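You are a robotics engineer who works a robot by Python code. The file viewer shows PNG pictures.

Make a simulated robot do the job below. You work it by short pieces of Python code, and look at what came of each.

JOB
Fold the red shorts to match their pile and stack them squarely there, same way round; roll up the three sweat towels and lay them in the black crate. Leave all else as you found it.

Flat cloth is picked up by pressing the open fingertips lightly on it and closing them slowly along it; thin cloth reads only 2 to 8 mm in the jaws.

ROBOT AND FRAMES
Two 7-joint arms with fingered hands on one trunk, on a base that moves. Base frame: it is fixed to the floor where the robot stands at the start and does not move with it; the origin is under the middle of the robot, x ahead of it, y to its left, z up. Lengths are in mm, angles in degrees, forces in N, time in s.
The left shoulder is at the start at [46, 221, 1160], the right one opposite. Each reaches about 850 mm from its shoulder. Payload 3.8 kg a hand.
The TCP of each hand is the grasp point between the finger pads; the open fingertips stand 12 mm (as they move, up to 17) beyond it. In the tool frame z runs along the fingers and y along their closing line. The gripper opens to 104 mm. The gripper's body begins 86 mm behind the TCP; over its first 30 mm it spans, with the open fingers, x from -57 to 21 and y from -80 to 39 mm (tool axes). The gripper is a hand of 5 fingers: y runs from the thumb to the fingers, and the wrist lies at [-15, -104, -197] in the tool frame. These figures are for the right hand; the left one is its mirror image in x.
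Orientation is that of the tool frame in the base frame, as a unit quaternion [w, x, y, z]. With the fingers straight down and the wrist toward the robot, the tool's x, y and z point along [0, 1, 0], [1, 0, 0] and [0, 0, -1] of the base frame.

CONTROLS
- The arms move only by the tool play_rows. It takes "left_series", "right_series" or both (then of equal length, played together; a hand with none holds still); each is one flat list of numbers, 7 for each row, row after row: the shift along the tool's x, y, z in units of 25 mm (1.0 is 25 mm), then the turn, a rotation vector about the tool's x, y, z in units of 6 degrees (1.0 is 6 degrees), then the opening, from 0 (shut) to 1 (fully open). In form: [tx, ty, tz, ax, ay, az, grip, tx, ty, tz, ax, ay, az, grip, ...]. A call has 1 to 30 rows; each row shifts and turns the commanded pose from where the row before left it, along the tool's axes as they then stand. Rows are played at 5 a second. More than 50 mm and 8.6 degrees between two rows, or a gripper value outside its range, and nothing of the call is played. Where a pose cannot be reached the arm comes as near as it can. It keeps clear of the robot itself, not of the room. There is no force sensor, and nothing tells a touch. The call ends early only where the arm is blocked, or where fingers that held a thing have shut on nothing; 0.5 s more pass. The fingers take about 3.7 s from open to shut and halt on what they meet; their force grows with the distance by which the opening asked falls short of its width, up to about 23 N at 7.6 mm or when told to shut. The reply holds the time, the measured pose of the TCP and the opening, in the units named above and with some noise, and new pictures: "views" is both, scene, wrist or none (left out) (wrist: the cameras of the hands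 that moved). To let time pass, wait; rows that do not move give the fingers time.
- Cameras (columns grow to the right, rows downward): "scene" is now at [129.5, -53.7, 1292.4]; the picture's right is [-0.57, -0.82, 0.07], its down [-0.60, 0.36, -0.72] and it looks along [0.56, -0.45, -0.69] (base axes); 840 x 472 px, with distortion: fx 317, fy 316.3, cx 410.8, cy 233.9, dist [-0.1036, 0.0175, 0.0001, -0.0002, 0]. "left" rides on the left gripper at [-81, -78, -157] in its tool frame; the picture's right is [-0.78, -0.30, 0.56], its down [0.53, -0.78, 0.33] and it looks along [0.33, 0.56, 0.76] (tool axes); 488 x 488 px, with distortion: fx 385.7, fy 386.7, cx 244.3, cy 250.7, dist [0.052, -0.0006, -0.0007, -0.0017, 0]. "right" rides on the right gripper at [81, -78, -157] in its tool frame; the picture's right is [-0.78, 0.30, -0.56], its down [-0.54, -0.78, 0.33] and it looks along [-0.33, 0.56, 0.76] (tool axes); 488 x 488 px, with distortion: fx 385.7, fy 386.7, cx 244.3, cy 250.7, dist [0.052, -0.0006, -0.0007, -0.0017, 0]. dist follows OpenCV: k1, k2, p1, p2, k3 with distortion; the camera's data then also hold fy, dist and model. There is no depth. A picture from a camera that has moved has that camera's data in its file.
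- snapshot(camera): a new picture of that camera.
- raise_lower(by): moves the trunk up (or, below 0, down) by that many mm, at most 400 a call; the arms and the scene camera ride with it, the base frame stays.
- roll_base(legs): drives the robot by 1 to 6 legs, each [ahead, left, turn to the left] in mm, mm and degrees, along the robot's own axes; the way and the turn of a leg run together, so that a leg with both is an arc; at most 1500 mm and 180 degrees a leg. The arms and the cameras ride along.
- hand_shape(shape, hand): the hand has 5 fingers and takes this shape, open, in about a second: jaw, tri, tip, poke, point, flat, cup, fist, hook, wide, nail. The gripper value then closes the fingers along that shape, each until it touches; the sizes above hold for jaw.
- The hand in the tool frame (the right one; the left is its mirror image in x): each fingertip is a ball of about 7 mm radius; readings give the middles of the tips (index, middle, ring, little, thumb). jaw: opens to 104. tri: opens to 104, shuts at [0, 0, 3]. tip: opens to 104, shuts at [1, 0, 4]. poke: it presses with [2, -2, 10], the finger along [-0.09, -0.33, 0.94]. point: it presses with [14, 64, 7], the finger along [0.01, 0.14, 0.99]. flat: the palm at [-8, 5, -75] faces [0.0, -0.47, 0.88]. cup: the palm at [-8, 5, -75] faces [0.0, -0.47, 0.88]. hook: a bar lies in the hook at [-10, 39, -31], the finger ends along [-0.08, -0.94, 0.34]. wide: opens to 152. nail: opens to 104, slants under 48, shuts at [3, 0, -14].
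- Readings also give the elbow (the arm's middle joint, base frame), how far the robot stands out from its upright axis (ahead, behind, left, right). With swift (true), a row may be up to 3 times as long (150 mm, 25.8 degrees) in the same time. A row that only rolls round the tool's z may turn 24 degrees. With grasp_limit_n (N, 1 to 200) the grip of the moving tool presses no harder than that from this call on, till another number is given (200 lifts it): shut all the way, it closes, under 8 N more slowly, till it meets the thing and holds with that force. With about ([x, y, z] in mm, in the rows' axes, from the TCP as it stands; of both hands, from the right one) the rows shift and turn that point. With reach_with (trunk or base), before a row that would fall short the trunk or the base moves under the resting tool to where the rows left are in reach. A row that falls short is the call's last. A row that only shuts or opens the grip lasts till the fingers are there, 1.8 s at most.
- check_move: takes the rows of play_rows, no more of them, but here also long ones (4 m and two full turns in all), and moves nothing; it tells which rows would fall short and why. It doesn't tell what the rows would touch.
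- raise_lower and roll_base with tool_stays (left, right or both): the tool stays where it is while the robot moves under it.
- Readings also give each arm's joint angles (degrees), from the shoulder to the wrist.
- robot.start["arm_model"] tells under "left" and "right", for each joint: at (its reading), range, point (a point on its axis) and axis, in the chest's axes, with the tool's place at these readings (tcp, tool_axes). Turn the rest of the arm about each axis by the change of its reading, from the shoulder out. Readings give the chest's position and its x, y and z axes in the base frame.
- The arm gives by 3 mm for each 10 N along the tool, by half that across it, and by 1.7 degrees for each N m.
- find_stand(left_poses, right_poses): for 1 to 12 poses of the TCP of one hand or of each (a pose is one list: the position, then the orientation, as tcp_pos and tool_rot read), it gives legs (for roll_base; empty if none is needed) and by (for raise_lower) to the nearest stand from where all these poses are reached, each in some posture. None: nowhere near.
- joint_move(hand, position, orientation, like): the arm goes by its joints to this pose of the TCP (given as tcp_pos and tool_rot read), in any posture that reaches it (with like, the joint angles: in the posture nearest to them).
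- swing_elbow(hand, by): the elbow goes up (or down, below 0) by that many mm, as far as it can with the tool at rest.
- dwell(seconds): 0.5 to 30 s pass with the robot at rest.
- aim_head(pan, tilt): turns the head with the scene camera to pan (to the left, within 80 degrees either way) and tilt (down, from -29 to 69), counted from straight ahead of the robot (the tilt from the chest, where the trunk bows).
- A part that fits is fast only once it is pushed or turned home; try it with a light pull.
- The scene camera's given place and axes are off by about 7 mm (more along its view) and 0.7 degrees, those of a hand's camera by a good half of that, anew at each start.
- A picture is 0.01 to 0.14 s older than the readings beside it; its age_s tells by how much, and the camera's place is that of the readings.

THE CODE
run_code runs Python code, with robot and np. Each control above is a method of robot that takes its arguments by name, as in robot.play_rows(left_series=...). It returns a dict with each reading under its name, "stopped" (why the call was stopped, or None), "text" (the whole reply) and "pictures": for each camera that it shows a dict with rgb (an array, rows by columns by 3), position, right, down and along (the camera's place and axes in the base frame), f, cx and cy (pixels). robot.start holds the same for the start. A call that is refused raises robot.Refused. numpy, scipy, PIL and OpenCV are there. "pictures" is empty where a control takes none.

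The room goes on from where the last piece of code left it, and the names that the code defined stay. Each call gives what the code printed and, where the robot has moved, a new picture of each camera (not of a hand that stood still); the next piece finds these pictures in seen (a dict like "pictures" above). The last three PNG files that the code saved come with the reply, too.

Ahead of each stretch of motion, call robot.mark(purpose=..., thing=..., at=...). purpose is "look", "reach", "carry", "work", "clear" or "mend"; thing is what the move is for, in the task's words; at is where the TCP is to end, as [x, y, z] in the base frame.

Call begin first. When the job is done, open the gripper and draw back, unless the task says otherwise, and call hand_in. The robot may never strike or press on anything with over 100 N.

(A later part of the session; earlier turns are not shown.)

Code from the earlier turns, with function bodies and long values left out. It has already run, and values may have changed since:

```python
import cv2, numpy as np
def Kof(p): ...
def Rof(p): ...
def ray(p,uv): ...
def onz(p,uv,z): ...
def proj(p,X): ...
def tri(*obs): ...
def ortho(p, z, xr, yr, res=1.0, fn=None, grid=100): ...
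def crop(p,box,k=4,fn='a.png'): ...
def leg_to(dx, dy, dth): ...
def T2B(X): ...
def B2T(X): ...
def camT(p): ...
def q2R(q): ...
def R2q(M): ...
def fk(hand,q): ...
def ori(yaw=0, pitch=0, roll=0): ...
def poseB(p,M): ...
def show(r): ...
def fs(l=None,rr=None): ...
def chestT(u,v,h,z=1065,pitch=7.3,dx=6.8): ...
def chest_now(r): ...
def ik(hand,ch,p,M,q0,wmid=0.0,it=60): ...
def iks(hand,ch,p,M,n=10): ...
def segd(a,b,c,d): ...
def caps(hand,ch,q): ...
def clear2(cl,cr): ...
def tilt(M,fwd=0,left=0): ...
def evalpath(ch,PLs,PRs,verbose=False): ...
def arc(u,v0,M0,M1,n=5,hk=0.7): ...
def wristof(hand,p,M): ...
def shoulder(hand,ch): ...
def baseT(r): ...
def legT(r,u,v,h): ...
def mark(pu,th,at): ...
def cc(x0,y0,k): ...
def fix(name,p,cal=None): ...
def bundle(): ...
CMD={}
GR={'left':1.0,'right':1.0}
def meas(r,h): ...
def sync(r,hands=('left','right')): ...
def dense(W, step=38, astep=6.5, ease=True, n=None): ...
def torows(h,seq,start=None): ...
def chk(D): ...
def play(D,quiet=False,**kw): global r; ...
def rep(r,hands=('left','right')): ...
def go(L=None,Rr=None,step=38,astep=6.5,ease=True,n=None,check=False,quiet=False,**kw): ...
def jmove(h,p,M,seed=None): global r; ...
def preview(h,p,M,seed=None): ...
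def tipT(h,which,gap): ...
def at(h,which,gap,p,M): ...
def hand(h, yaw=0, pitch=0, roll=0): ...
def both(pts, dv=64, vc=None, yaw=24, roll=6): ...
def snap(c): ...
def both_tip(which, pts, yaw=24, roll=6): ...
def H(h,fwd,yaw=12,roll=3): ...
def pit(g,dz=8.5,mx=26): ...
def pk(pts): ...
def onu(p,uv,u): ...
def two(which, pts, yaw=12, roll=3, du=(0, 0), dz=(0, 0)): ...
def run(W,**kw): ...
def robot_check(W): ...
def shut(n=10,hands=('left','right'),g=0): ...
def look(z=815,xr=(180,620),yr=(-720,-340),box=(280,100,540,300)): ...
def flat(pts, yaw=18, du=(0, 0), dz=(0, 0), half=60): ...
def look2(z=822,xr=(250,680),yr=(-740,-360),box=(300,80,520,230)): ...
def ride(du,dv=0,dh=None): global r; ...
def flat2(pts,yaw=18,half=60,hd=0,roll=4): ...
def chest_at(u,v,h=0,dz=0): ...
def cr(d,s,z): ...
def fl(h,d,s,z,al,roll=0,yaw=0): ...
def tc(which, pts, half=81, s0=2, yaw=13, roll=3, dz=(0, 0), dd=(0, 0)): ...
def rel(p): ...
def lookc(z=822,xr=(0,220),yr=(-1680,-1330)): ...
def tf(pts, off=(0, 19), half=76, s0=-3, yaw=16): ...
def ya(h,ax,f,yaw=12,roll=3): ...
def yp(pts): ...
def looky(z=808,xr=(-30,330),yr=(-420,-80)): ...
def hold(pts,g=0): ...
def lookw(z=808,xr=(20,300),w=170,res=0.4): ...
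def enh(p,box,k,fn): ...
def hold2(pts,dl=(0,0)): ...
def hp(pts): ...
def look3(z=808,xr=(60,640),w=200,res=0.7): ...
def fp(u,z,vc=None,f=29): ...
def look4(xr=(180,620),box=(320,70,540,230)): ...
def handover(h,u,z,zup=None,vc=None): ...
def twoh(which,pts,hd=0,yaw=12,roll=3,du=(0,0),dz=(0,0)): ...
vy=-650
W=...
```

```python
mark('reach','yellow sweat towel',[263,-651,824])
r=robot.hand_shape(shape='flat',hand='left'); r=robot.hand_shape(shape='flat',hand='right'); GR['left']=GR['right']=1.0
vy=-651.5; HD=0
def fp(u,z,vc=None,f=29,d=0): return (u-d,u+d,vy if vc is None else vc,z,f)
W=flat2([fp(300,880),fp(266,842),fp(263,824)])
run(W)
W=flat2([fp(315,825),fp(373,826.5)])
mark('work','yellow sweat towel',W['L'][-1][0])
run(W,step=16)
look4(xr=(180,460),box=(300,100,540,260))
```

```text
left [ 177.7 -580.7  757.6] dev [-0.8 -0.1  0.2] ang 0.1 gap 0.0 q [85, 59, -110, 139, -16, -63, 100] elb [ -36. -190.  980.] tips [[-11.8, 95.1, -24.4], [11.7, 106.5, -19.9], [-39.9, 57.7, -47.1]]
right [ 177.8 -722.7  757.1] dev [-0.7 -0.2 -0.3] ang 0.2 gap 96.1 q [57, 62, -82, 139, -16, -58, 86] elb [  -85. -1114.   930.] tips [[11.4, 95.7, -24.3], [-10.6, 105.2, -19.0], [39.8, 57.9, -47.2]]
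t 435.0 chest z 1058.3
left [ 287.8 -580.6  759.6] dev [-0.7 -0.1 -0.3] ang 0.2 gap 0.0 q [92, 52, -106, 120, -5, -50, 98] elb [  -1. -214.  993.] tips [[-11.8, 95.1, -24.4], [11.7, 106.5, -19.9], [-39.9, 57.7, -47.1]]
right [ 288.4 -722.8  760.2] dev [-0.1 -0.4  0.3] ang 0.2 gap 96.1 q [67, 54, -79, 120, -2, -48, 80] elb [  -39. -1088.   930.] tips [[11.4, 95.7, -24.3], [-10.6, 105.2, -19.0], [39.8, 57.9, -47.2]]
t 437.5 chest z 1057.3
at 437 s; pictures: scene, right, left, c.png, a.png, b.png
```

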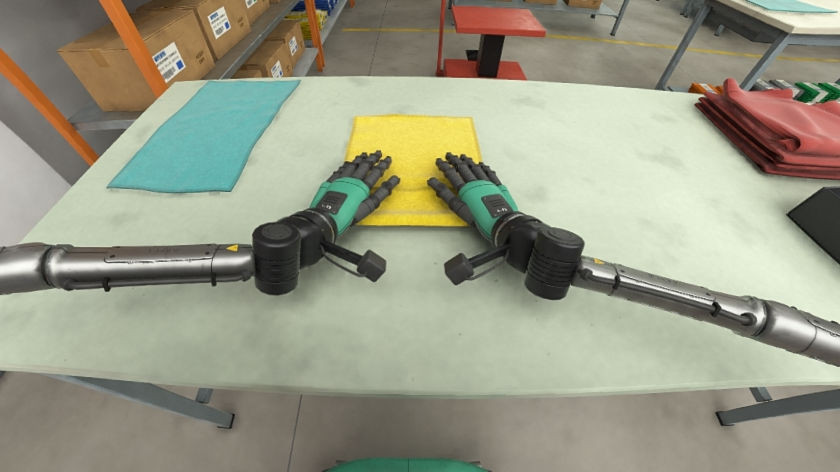

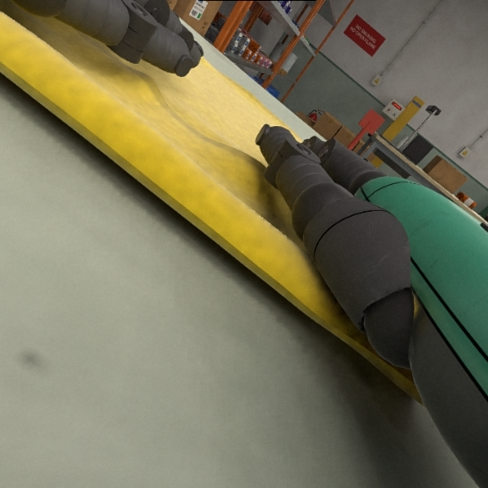

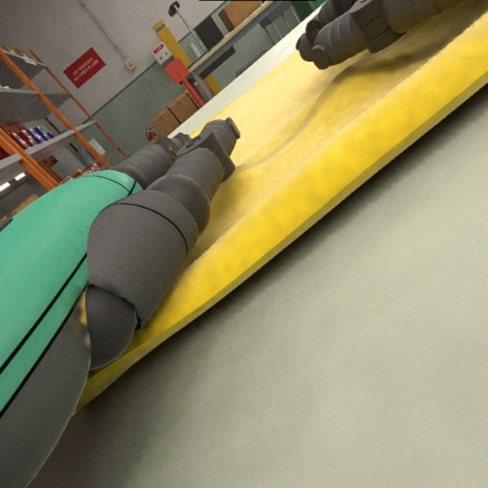

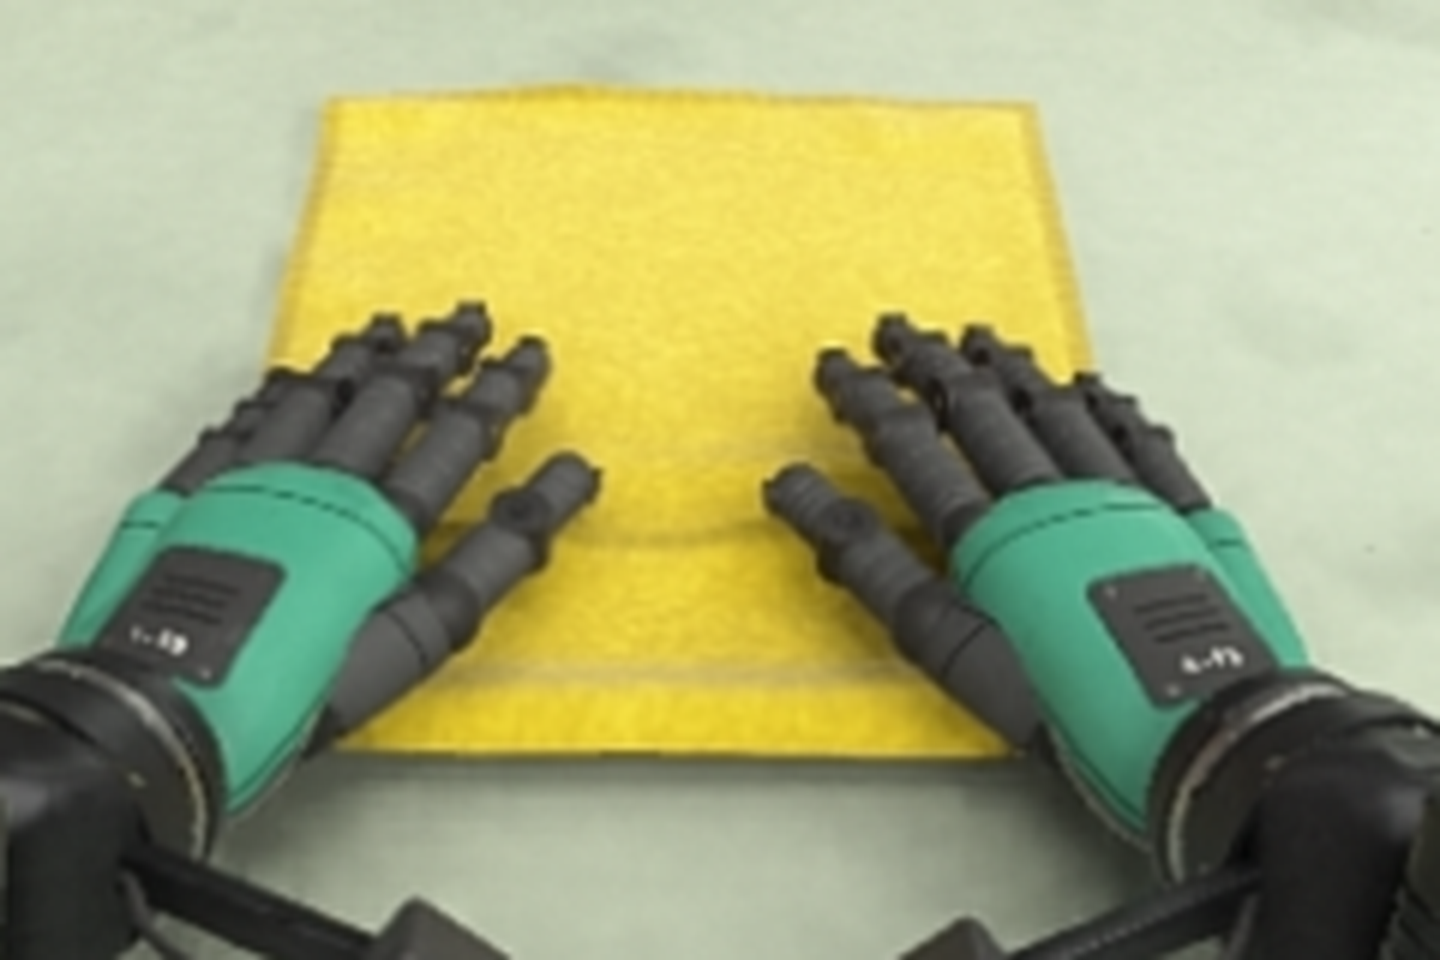

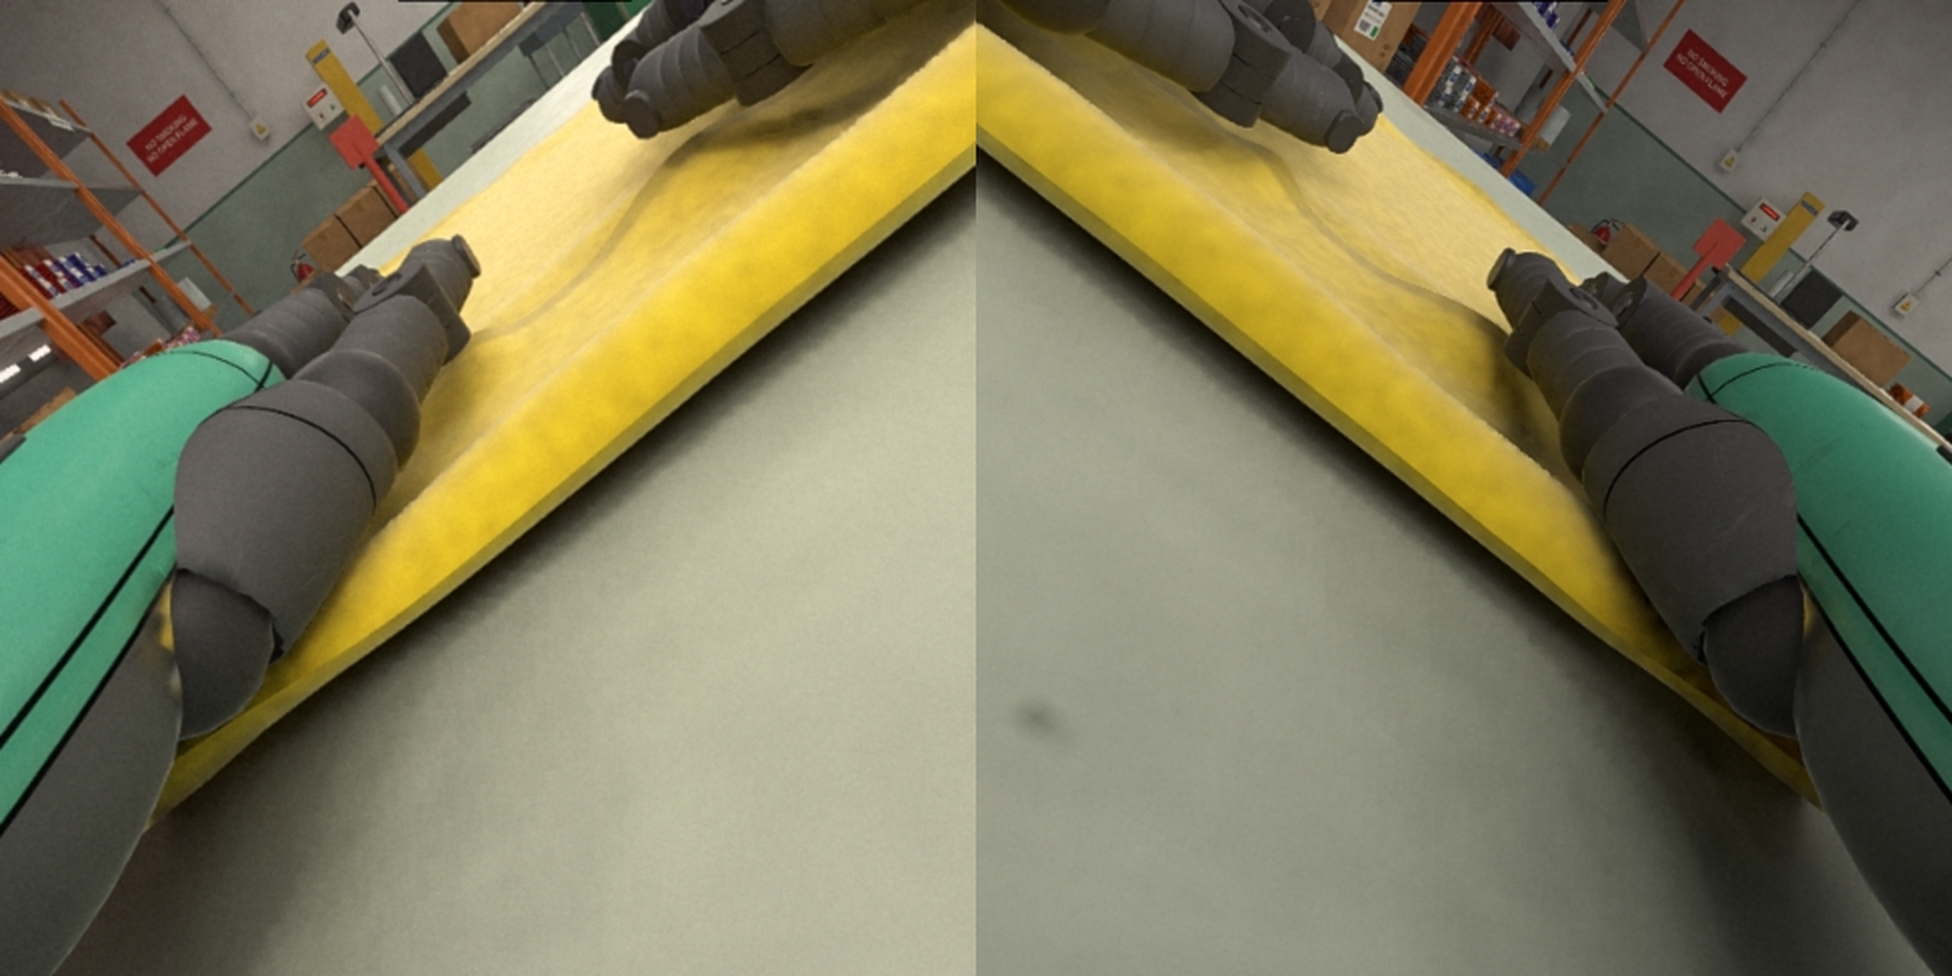

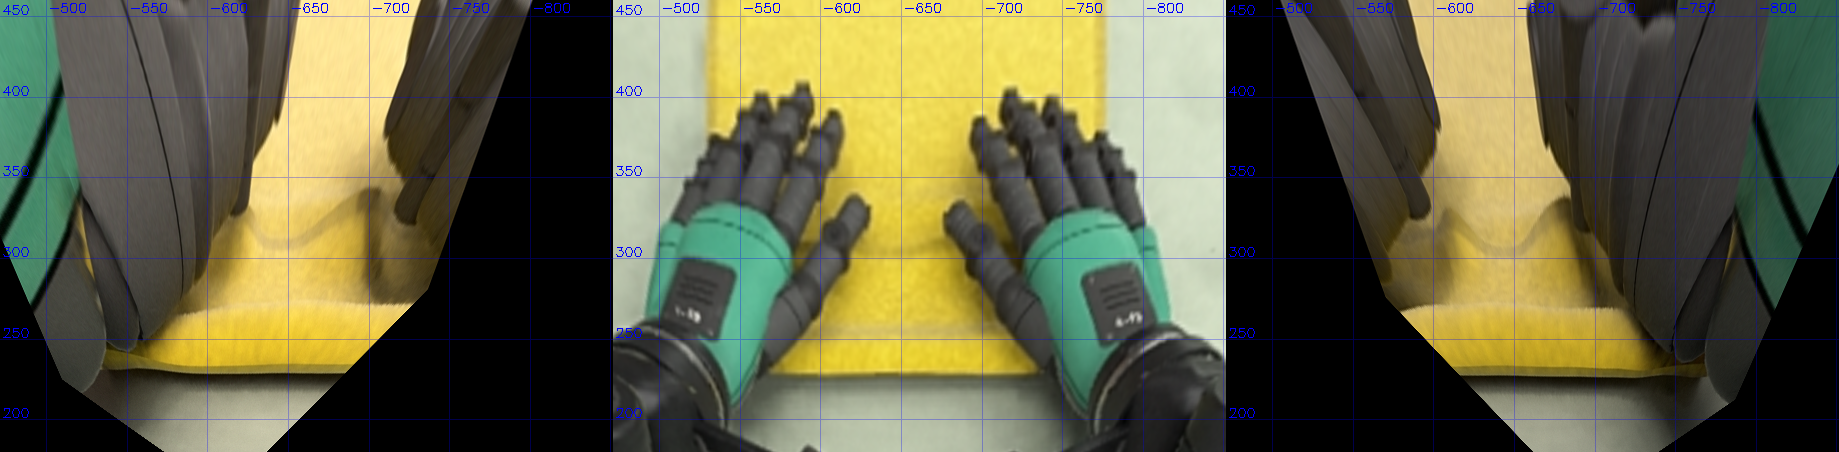

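```python
Lp=fix('left',snap('left')); Rp=fix('right',snap('right')); Sp=fix('scene',snap('scene'))
print(Lp['position'],Rp['position'],Sp['position'])
def uz(cam,u,z0=812):
    o=np.array(cam['position']); return o[0],o[2],u,z0
def cross(a,b):
    # two lines in the (u,z) plane
    p=np.array(a[:2]);d=np.array(a[2:])-p;q=np.array(b[:2]);e=np.array(b[2:])-q
    t=np.linalg.solve(np.c_[d,-e],q-p); return p+t[0]*d
print('ridge',cross(uz(Lp,272),uz(Sp,254)))
print('rear',cross(uz(Lp,234),uz(Sp,229)))
print('tip',cross(uz(Lp,312),uz(Sp,307)))
for h in ('left','right'):
    p,M=meas(r,h)
    print(h,[(p+M@np.array(t)).round(1) for t in r[h+'_fingertips']], 'palm',p+M@np.array([8 if h=='left' else -8,5,-75]))
enh(snap('left'),(100,0,488,388),3,'a.png'); enh(snap('right'),(0,0,388,388),3,'b.png')
```

```text
[ 130.3 -607.2  865. ] [ 125.9 -695.5  862.3] [ -71.5 -649.7 1170.7]
ridge [244.8 822.2]
rear [225.3 816.5]
tip [304.8 814.1]
left [array([ 353.6, -609.5,  827.5]), array([ 372.5, -590.8,  827.4]), array([ 369.9, -566.9,  825.7]), array([ 351.9, -538.8,  819.7]), array([ 303.4, -622.4,  831.3])] palm [ 261.5 -558.6  827. ]
right [array([ 354.6, -694.4,  828.7]), array([ 371.7, -711.9,  827.1]), array([ 370.4, -735.5,  827.4]), array([ 352.3, -765.3,  824.3]), array([ 303.9, -681.2,  832.2])] palm [ 261.7 -744.8  827.4]
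at 437 s; pictures: a.png, b.png
```

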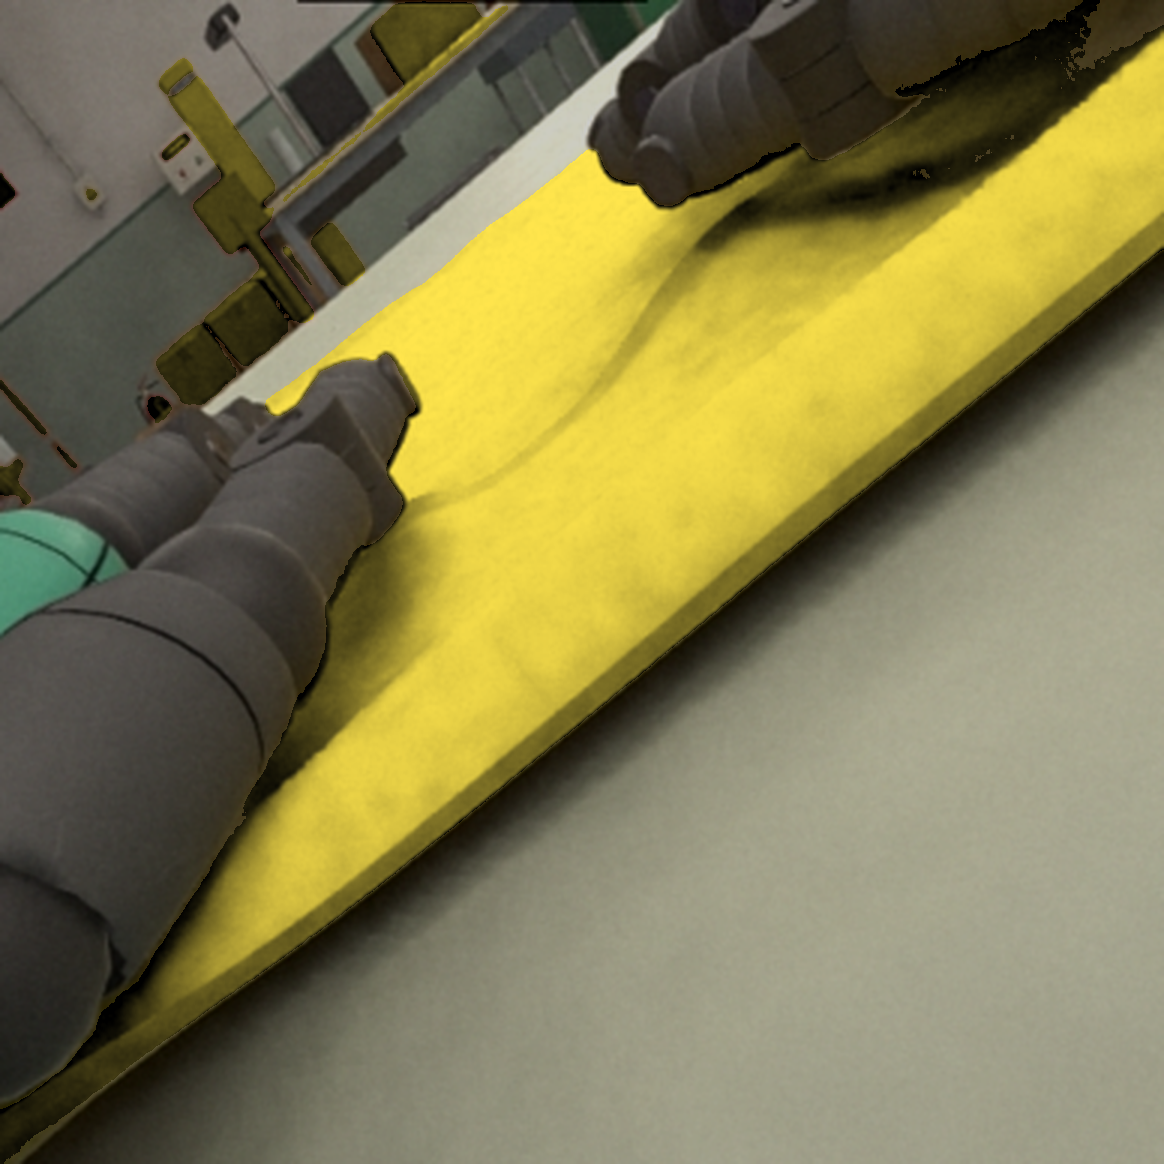

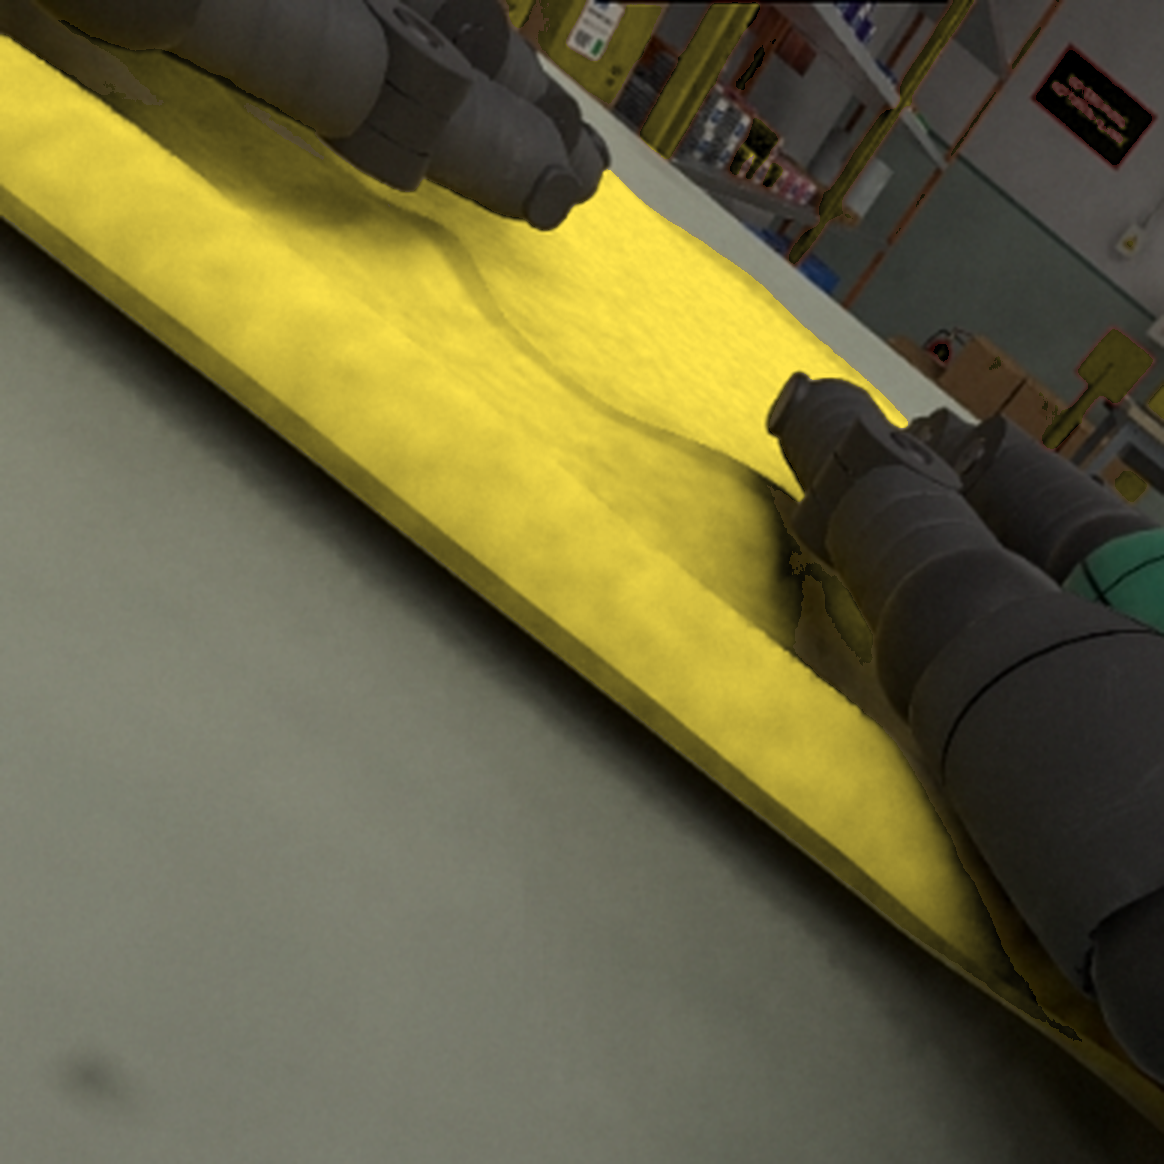

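```python
def tg(pts,half=84,yaw=15,roll=3,du=(0,0),hd=0,vc=None,dzs=(0,0)):
    # pts: (thumb u, thumb z, finger u, finger z); the thumbs keep their side spacing
    L=[];Rr=[]; vc=vy if vc is None else vc
    for tu,tz,fu,fz in pts:
        pit=np.degrees(np.arctan2(fz-tz,fu-tu)); g=min(104,np.hypot(fu-tu,fz-tz)/np.cos(np.radians(yaw))-14)
        for h,lst,sg,i in (('left',L,1,0),('right',Rr,-1,1)):
            M=ya(h,hd,pit,yaw,roll)
            lst.append(at(h,'thumb',g,[tu+du[i]-sg*half*np.sin(np.radians(hd)),vc+sg*half,tz+dzs[i]],M))
    return dict(L=L,Rr=Rr)
def tips(h):
    p,M=meas(r,h); return np.array([p+M@np.array(t) for t in r[h+'_fingertips']])
def ptips():
    for h in ('left','right'): t=tips(h); print(h,'thumb',t[4],'index',t[0],'mid',t[1])
W=tg([(206,868,277,880)])
for k,h in (('L','left'),('Rr','right')):
    p0,M0=CMD[h]; p1,M1,_=W[k][0]
    W[k]=[(p0+[-6,0,34],M0,104),(p1,M1,104)]
mark('mend','yellow sweat towel',W['L'][-1][0])
run(W,quiet=True)
r=robot.hand_shape(shape='jaw',hand='left'); r=robot.hand_shape(shape='jaw',hand='right'); GR['left']=GR['right']=1.0
W=tg([(198,846,284,856),(206,824,278,831),(208,813,277,818.5)])
mark('reach','yellow sweat towel',W['L'][-1][0])
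run(W); ptips()
look4(xr=(160,440),box=(300,120,540,280))
```

```text
left [ 241.4 -576.8  818.5] dev [-0.9 -0.2 -0.3] ang 0.2 gap 53.6 q [112, 50, -104, 124, 49, -61, 73] elb [  15. -223. 1064.] tips [[-6.3, 35.1, 4.4], [11.2, 34.6, 4.0], [0.3, -31.7, 3.2]]
right [ 242.8 -726.1  819. ] dev [0.5 0.3 0.2] ang 0.3 gap 58.0 q [84, 51, -75, 124, 44, -72, 60] elb [   -0. -1078.   981.] tips [[5.8, 35.6, 3.6], [-11.3, 37.9, 3.7], [0.4, -36.5, 3.3]]
t 444.4 chest z 1058.1
left thumb [ 211.2 -568.5  813. ] index [ 273.9 -592.2  816.9] mid [ 277.9 -575.2  816.7]
right thumb [ 207.8 -735.   813.1] index [ 275.8 -711.   818.2] mid [ 282.5 -726.9  817.7]
at 444 s; pictures: scene, right, left, c.png, a.png, b.png
```

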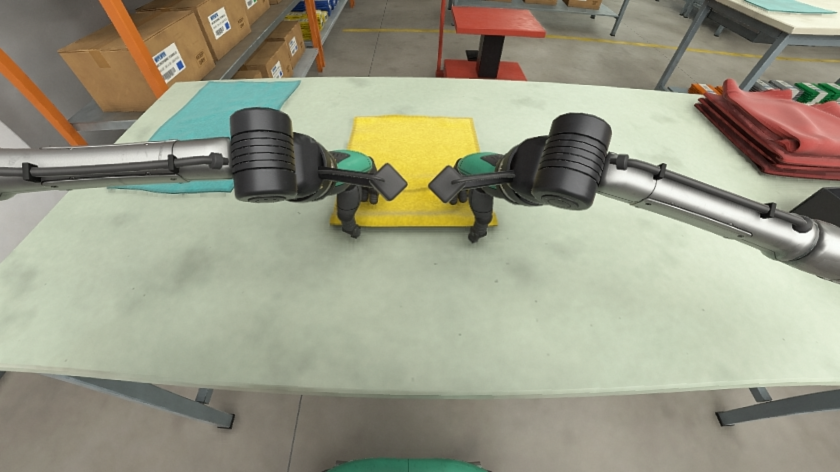

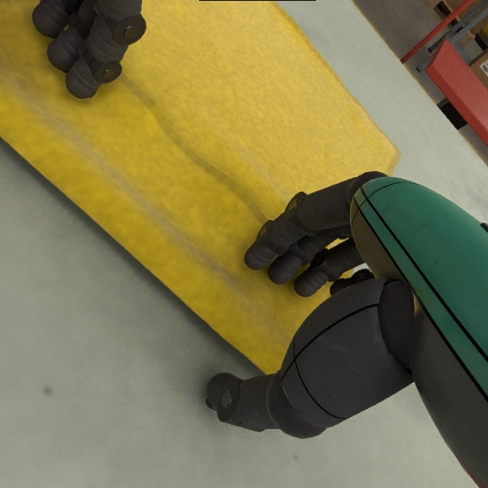

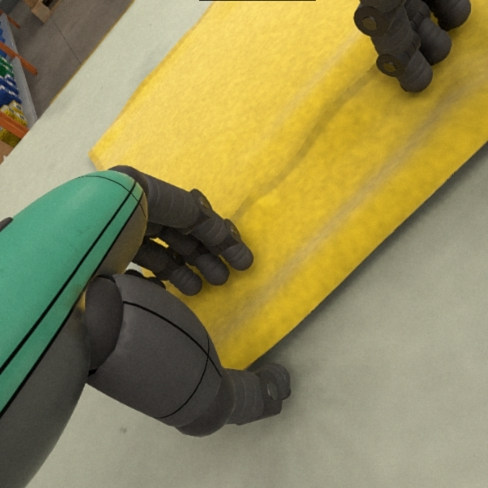

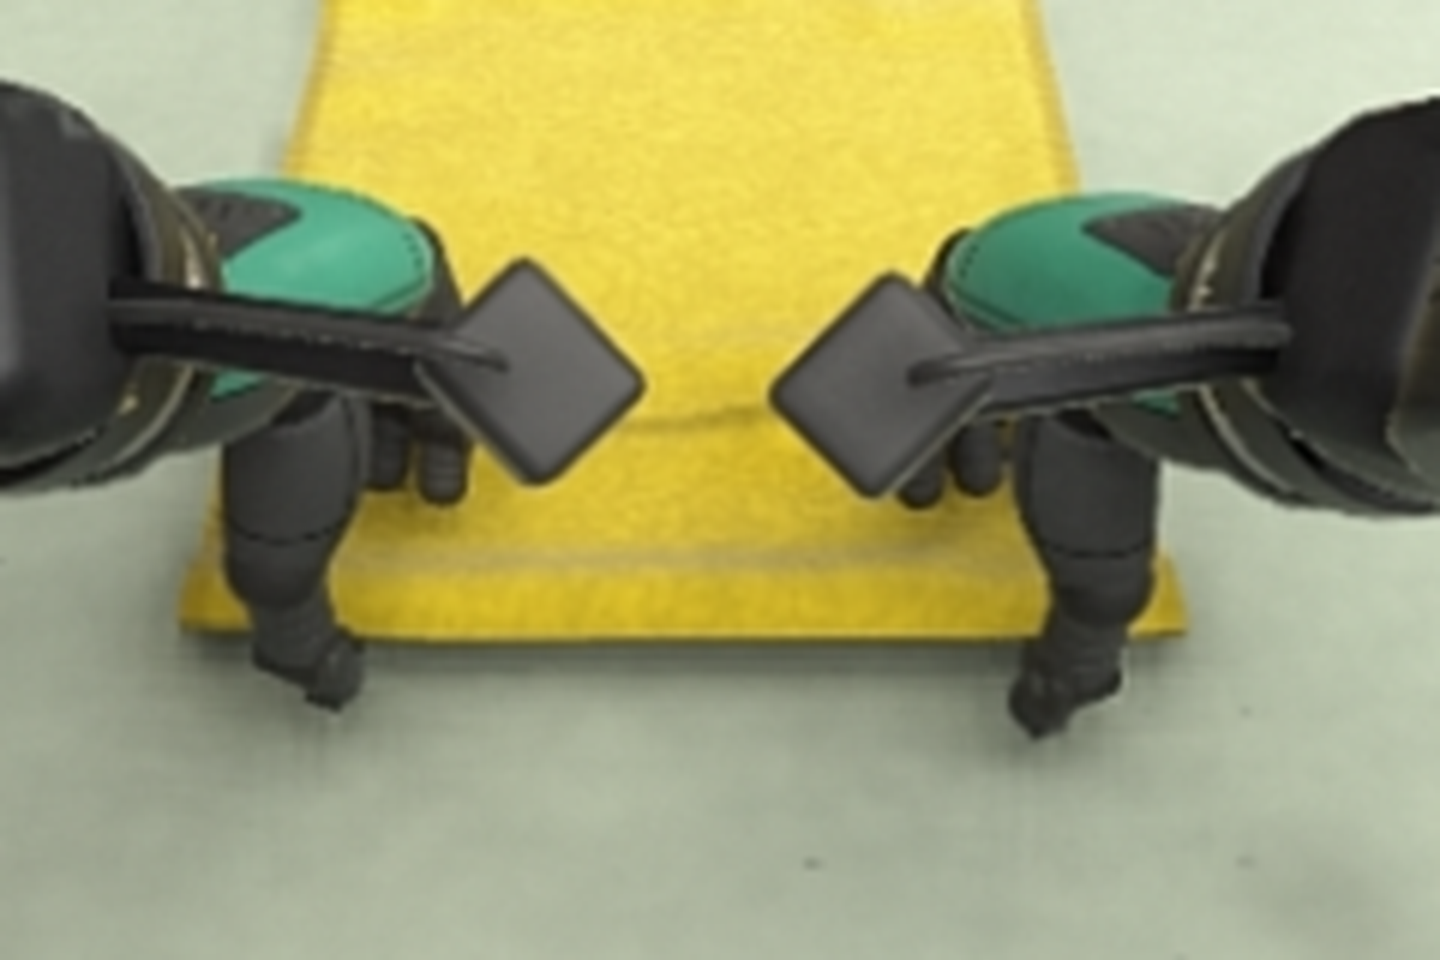

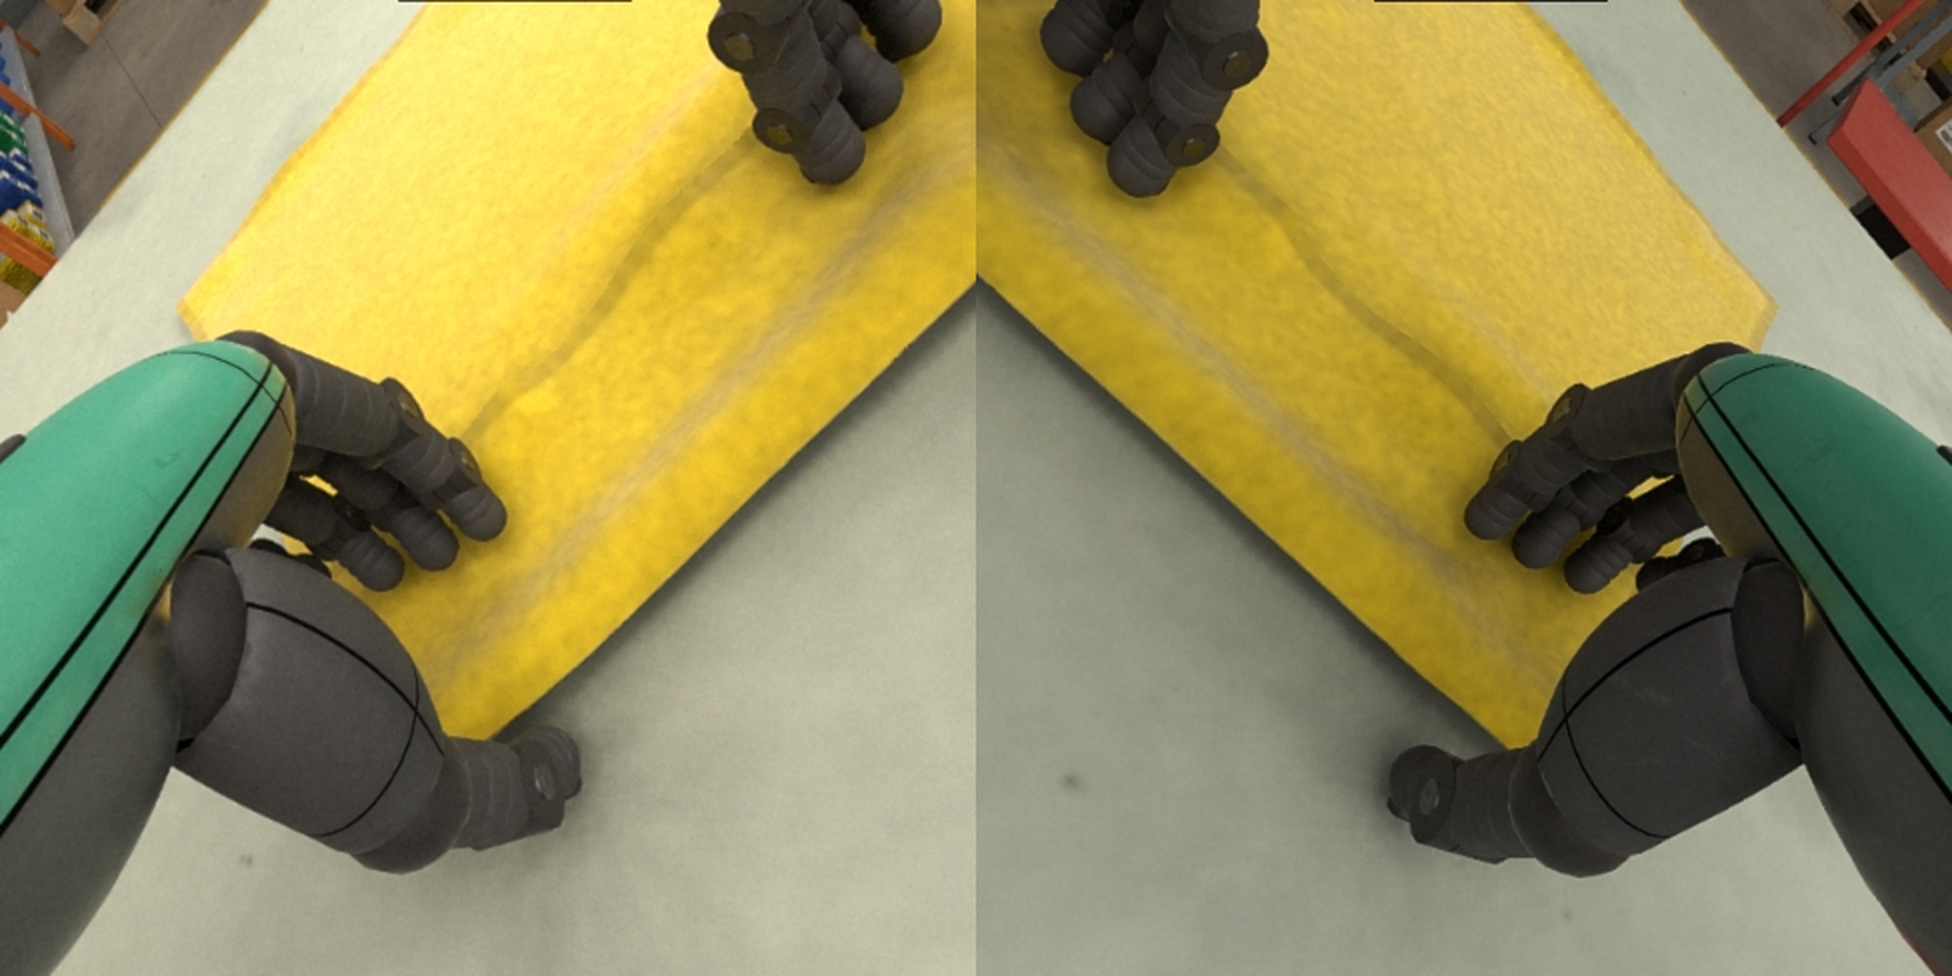

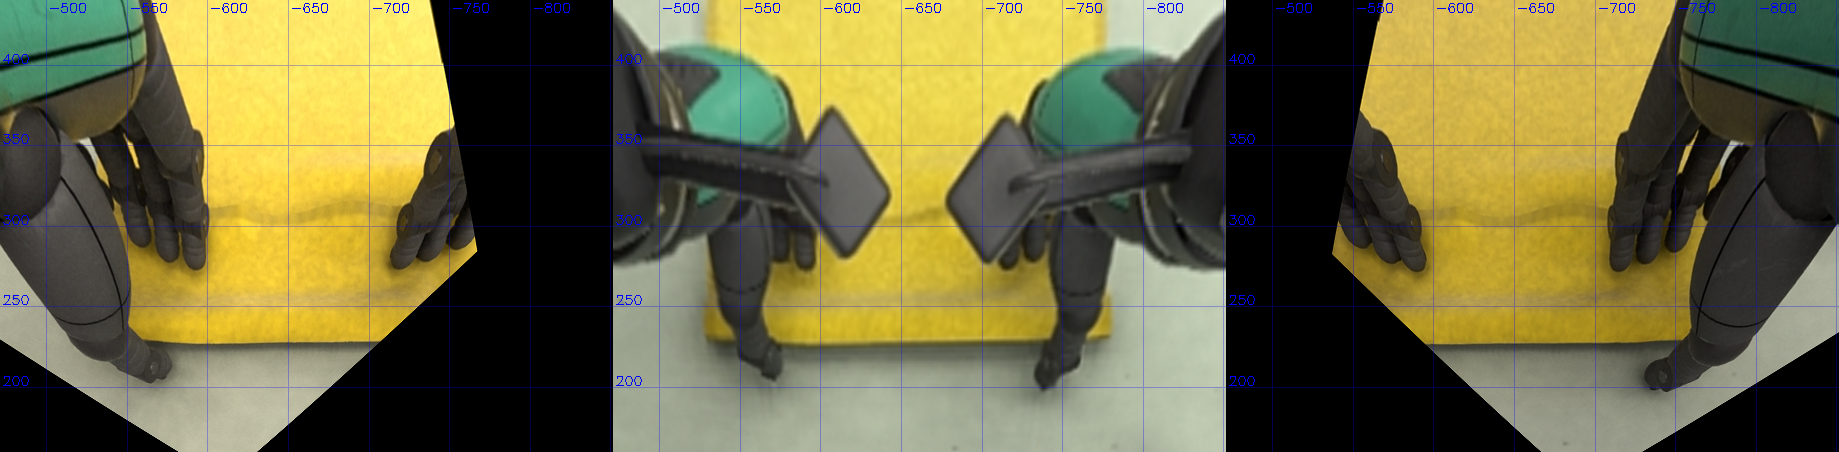

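```python
W=tg([(217,812.8,277,817),(228,815.5,277,817),(240,823,277,817),(251,832,278,817)])
mark('work','yellow sweat towel',W['L'][-1][0])
run(W,astep=4); ptips()
look4(xr=(180,420),box=(300,120,540,280))
```

```text
left [ 265.8 -571.6  826.7] dev [-0.3 -0.2 -0.5] ang 0.3 gap 12.6 q [111, 36, -98, 90, 96, -72, 41] elb [  56. -277. 1067.] tips [[-5.8, 13.1, 4.8], [10.8, 14.6, 2.7], [0.1, -15.6, 3.3]]
right [ 266.4 -731.7  828.1] dev [ 0.4 -0.1  0.9] ang 0.3 gap 15.1 q [91, 36, -71, 90, 80, -87, 40] elb [   53. -1018.   994.] tips [[6.5, 13.9, 3.9], [-10.9, 13.9, 3.0], [-0.5, -13.8, 1.9]]
t 448.4 chest z 1057.1
left thumb [ 251.  -567.6  831.1] index [ 273.3 -580.9  817.4] mid [ 279.  -565.2  815.7]
right thumb [ 253.9 -735.6  832.8] index [ 274.9 -721.6  819.4] mid [ 278.9 -738.4  817.2]
at 448 s; pictures: scene, right, left, c.png, a.png, b.png
```

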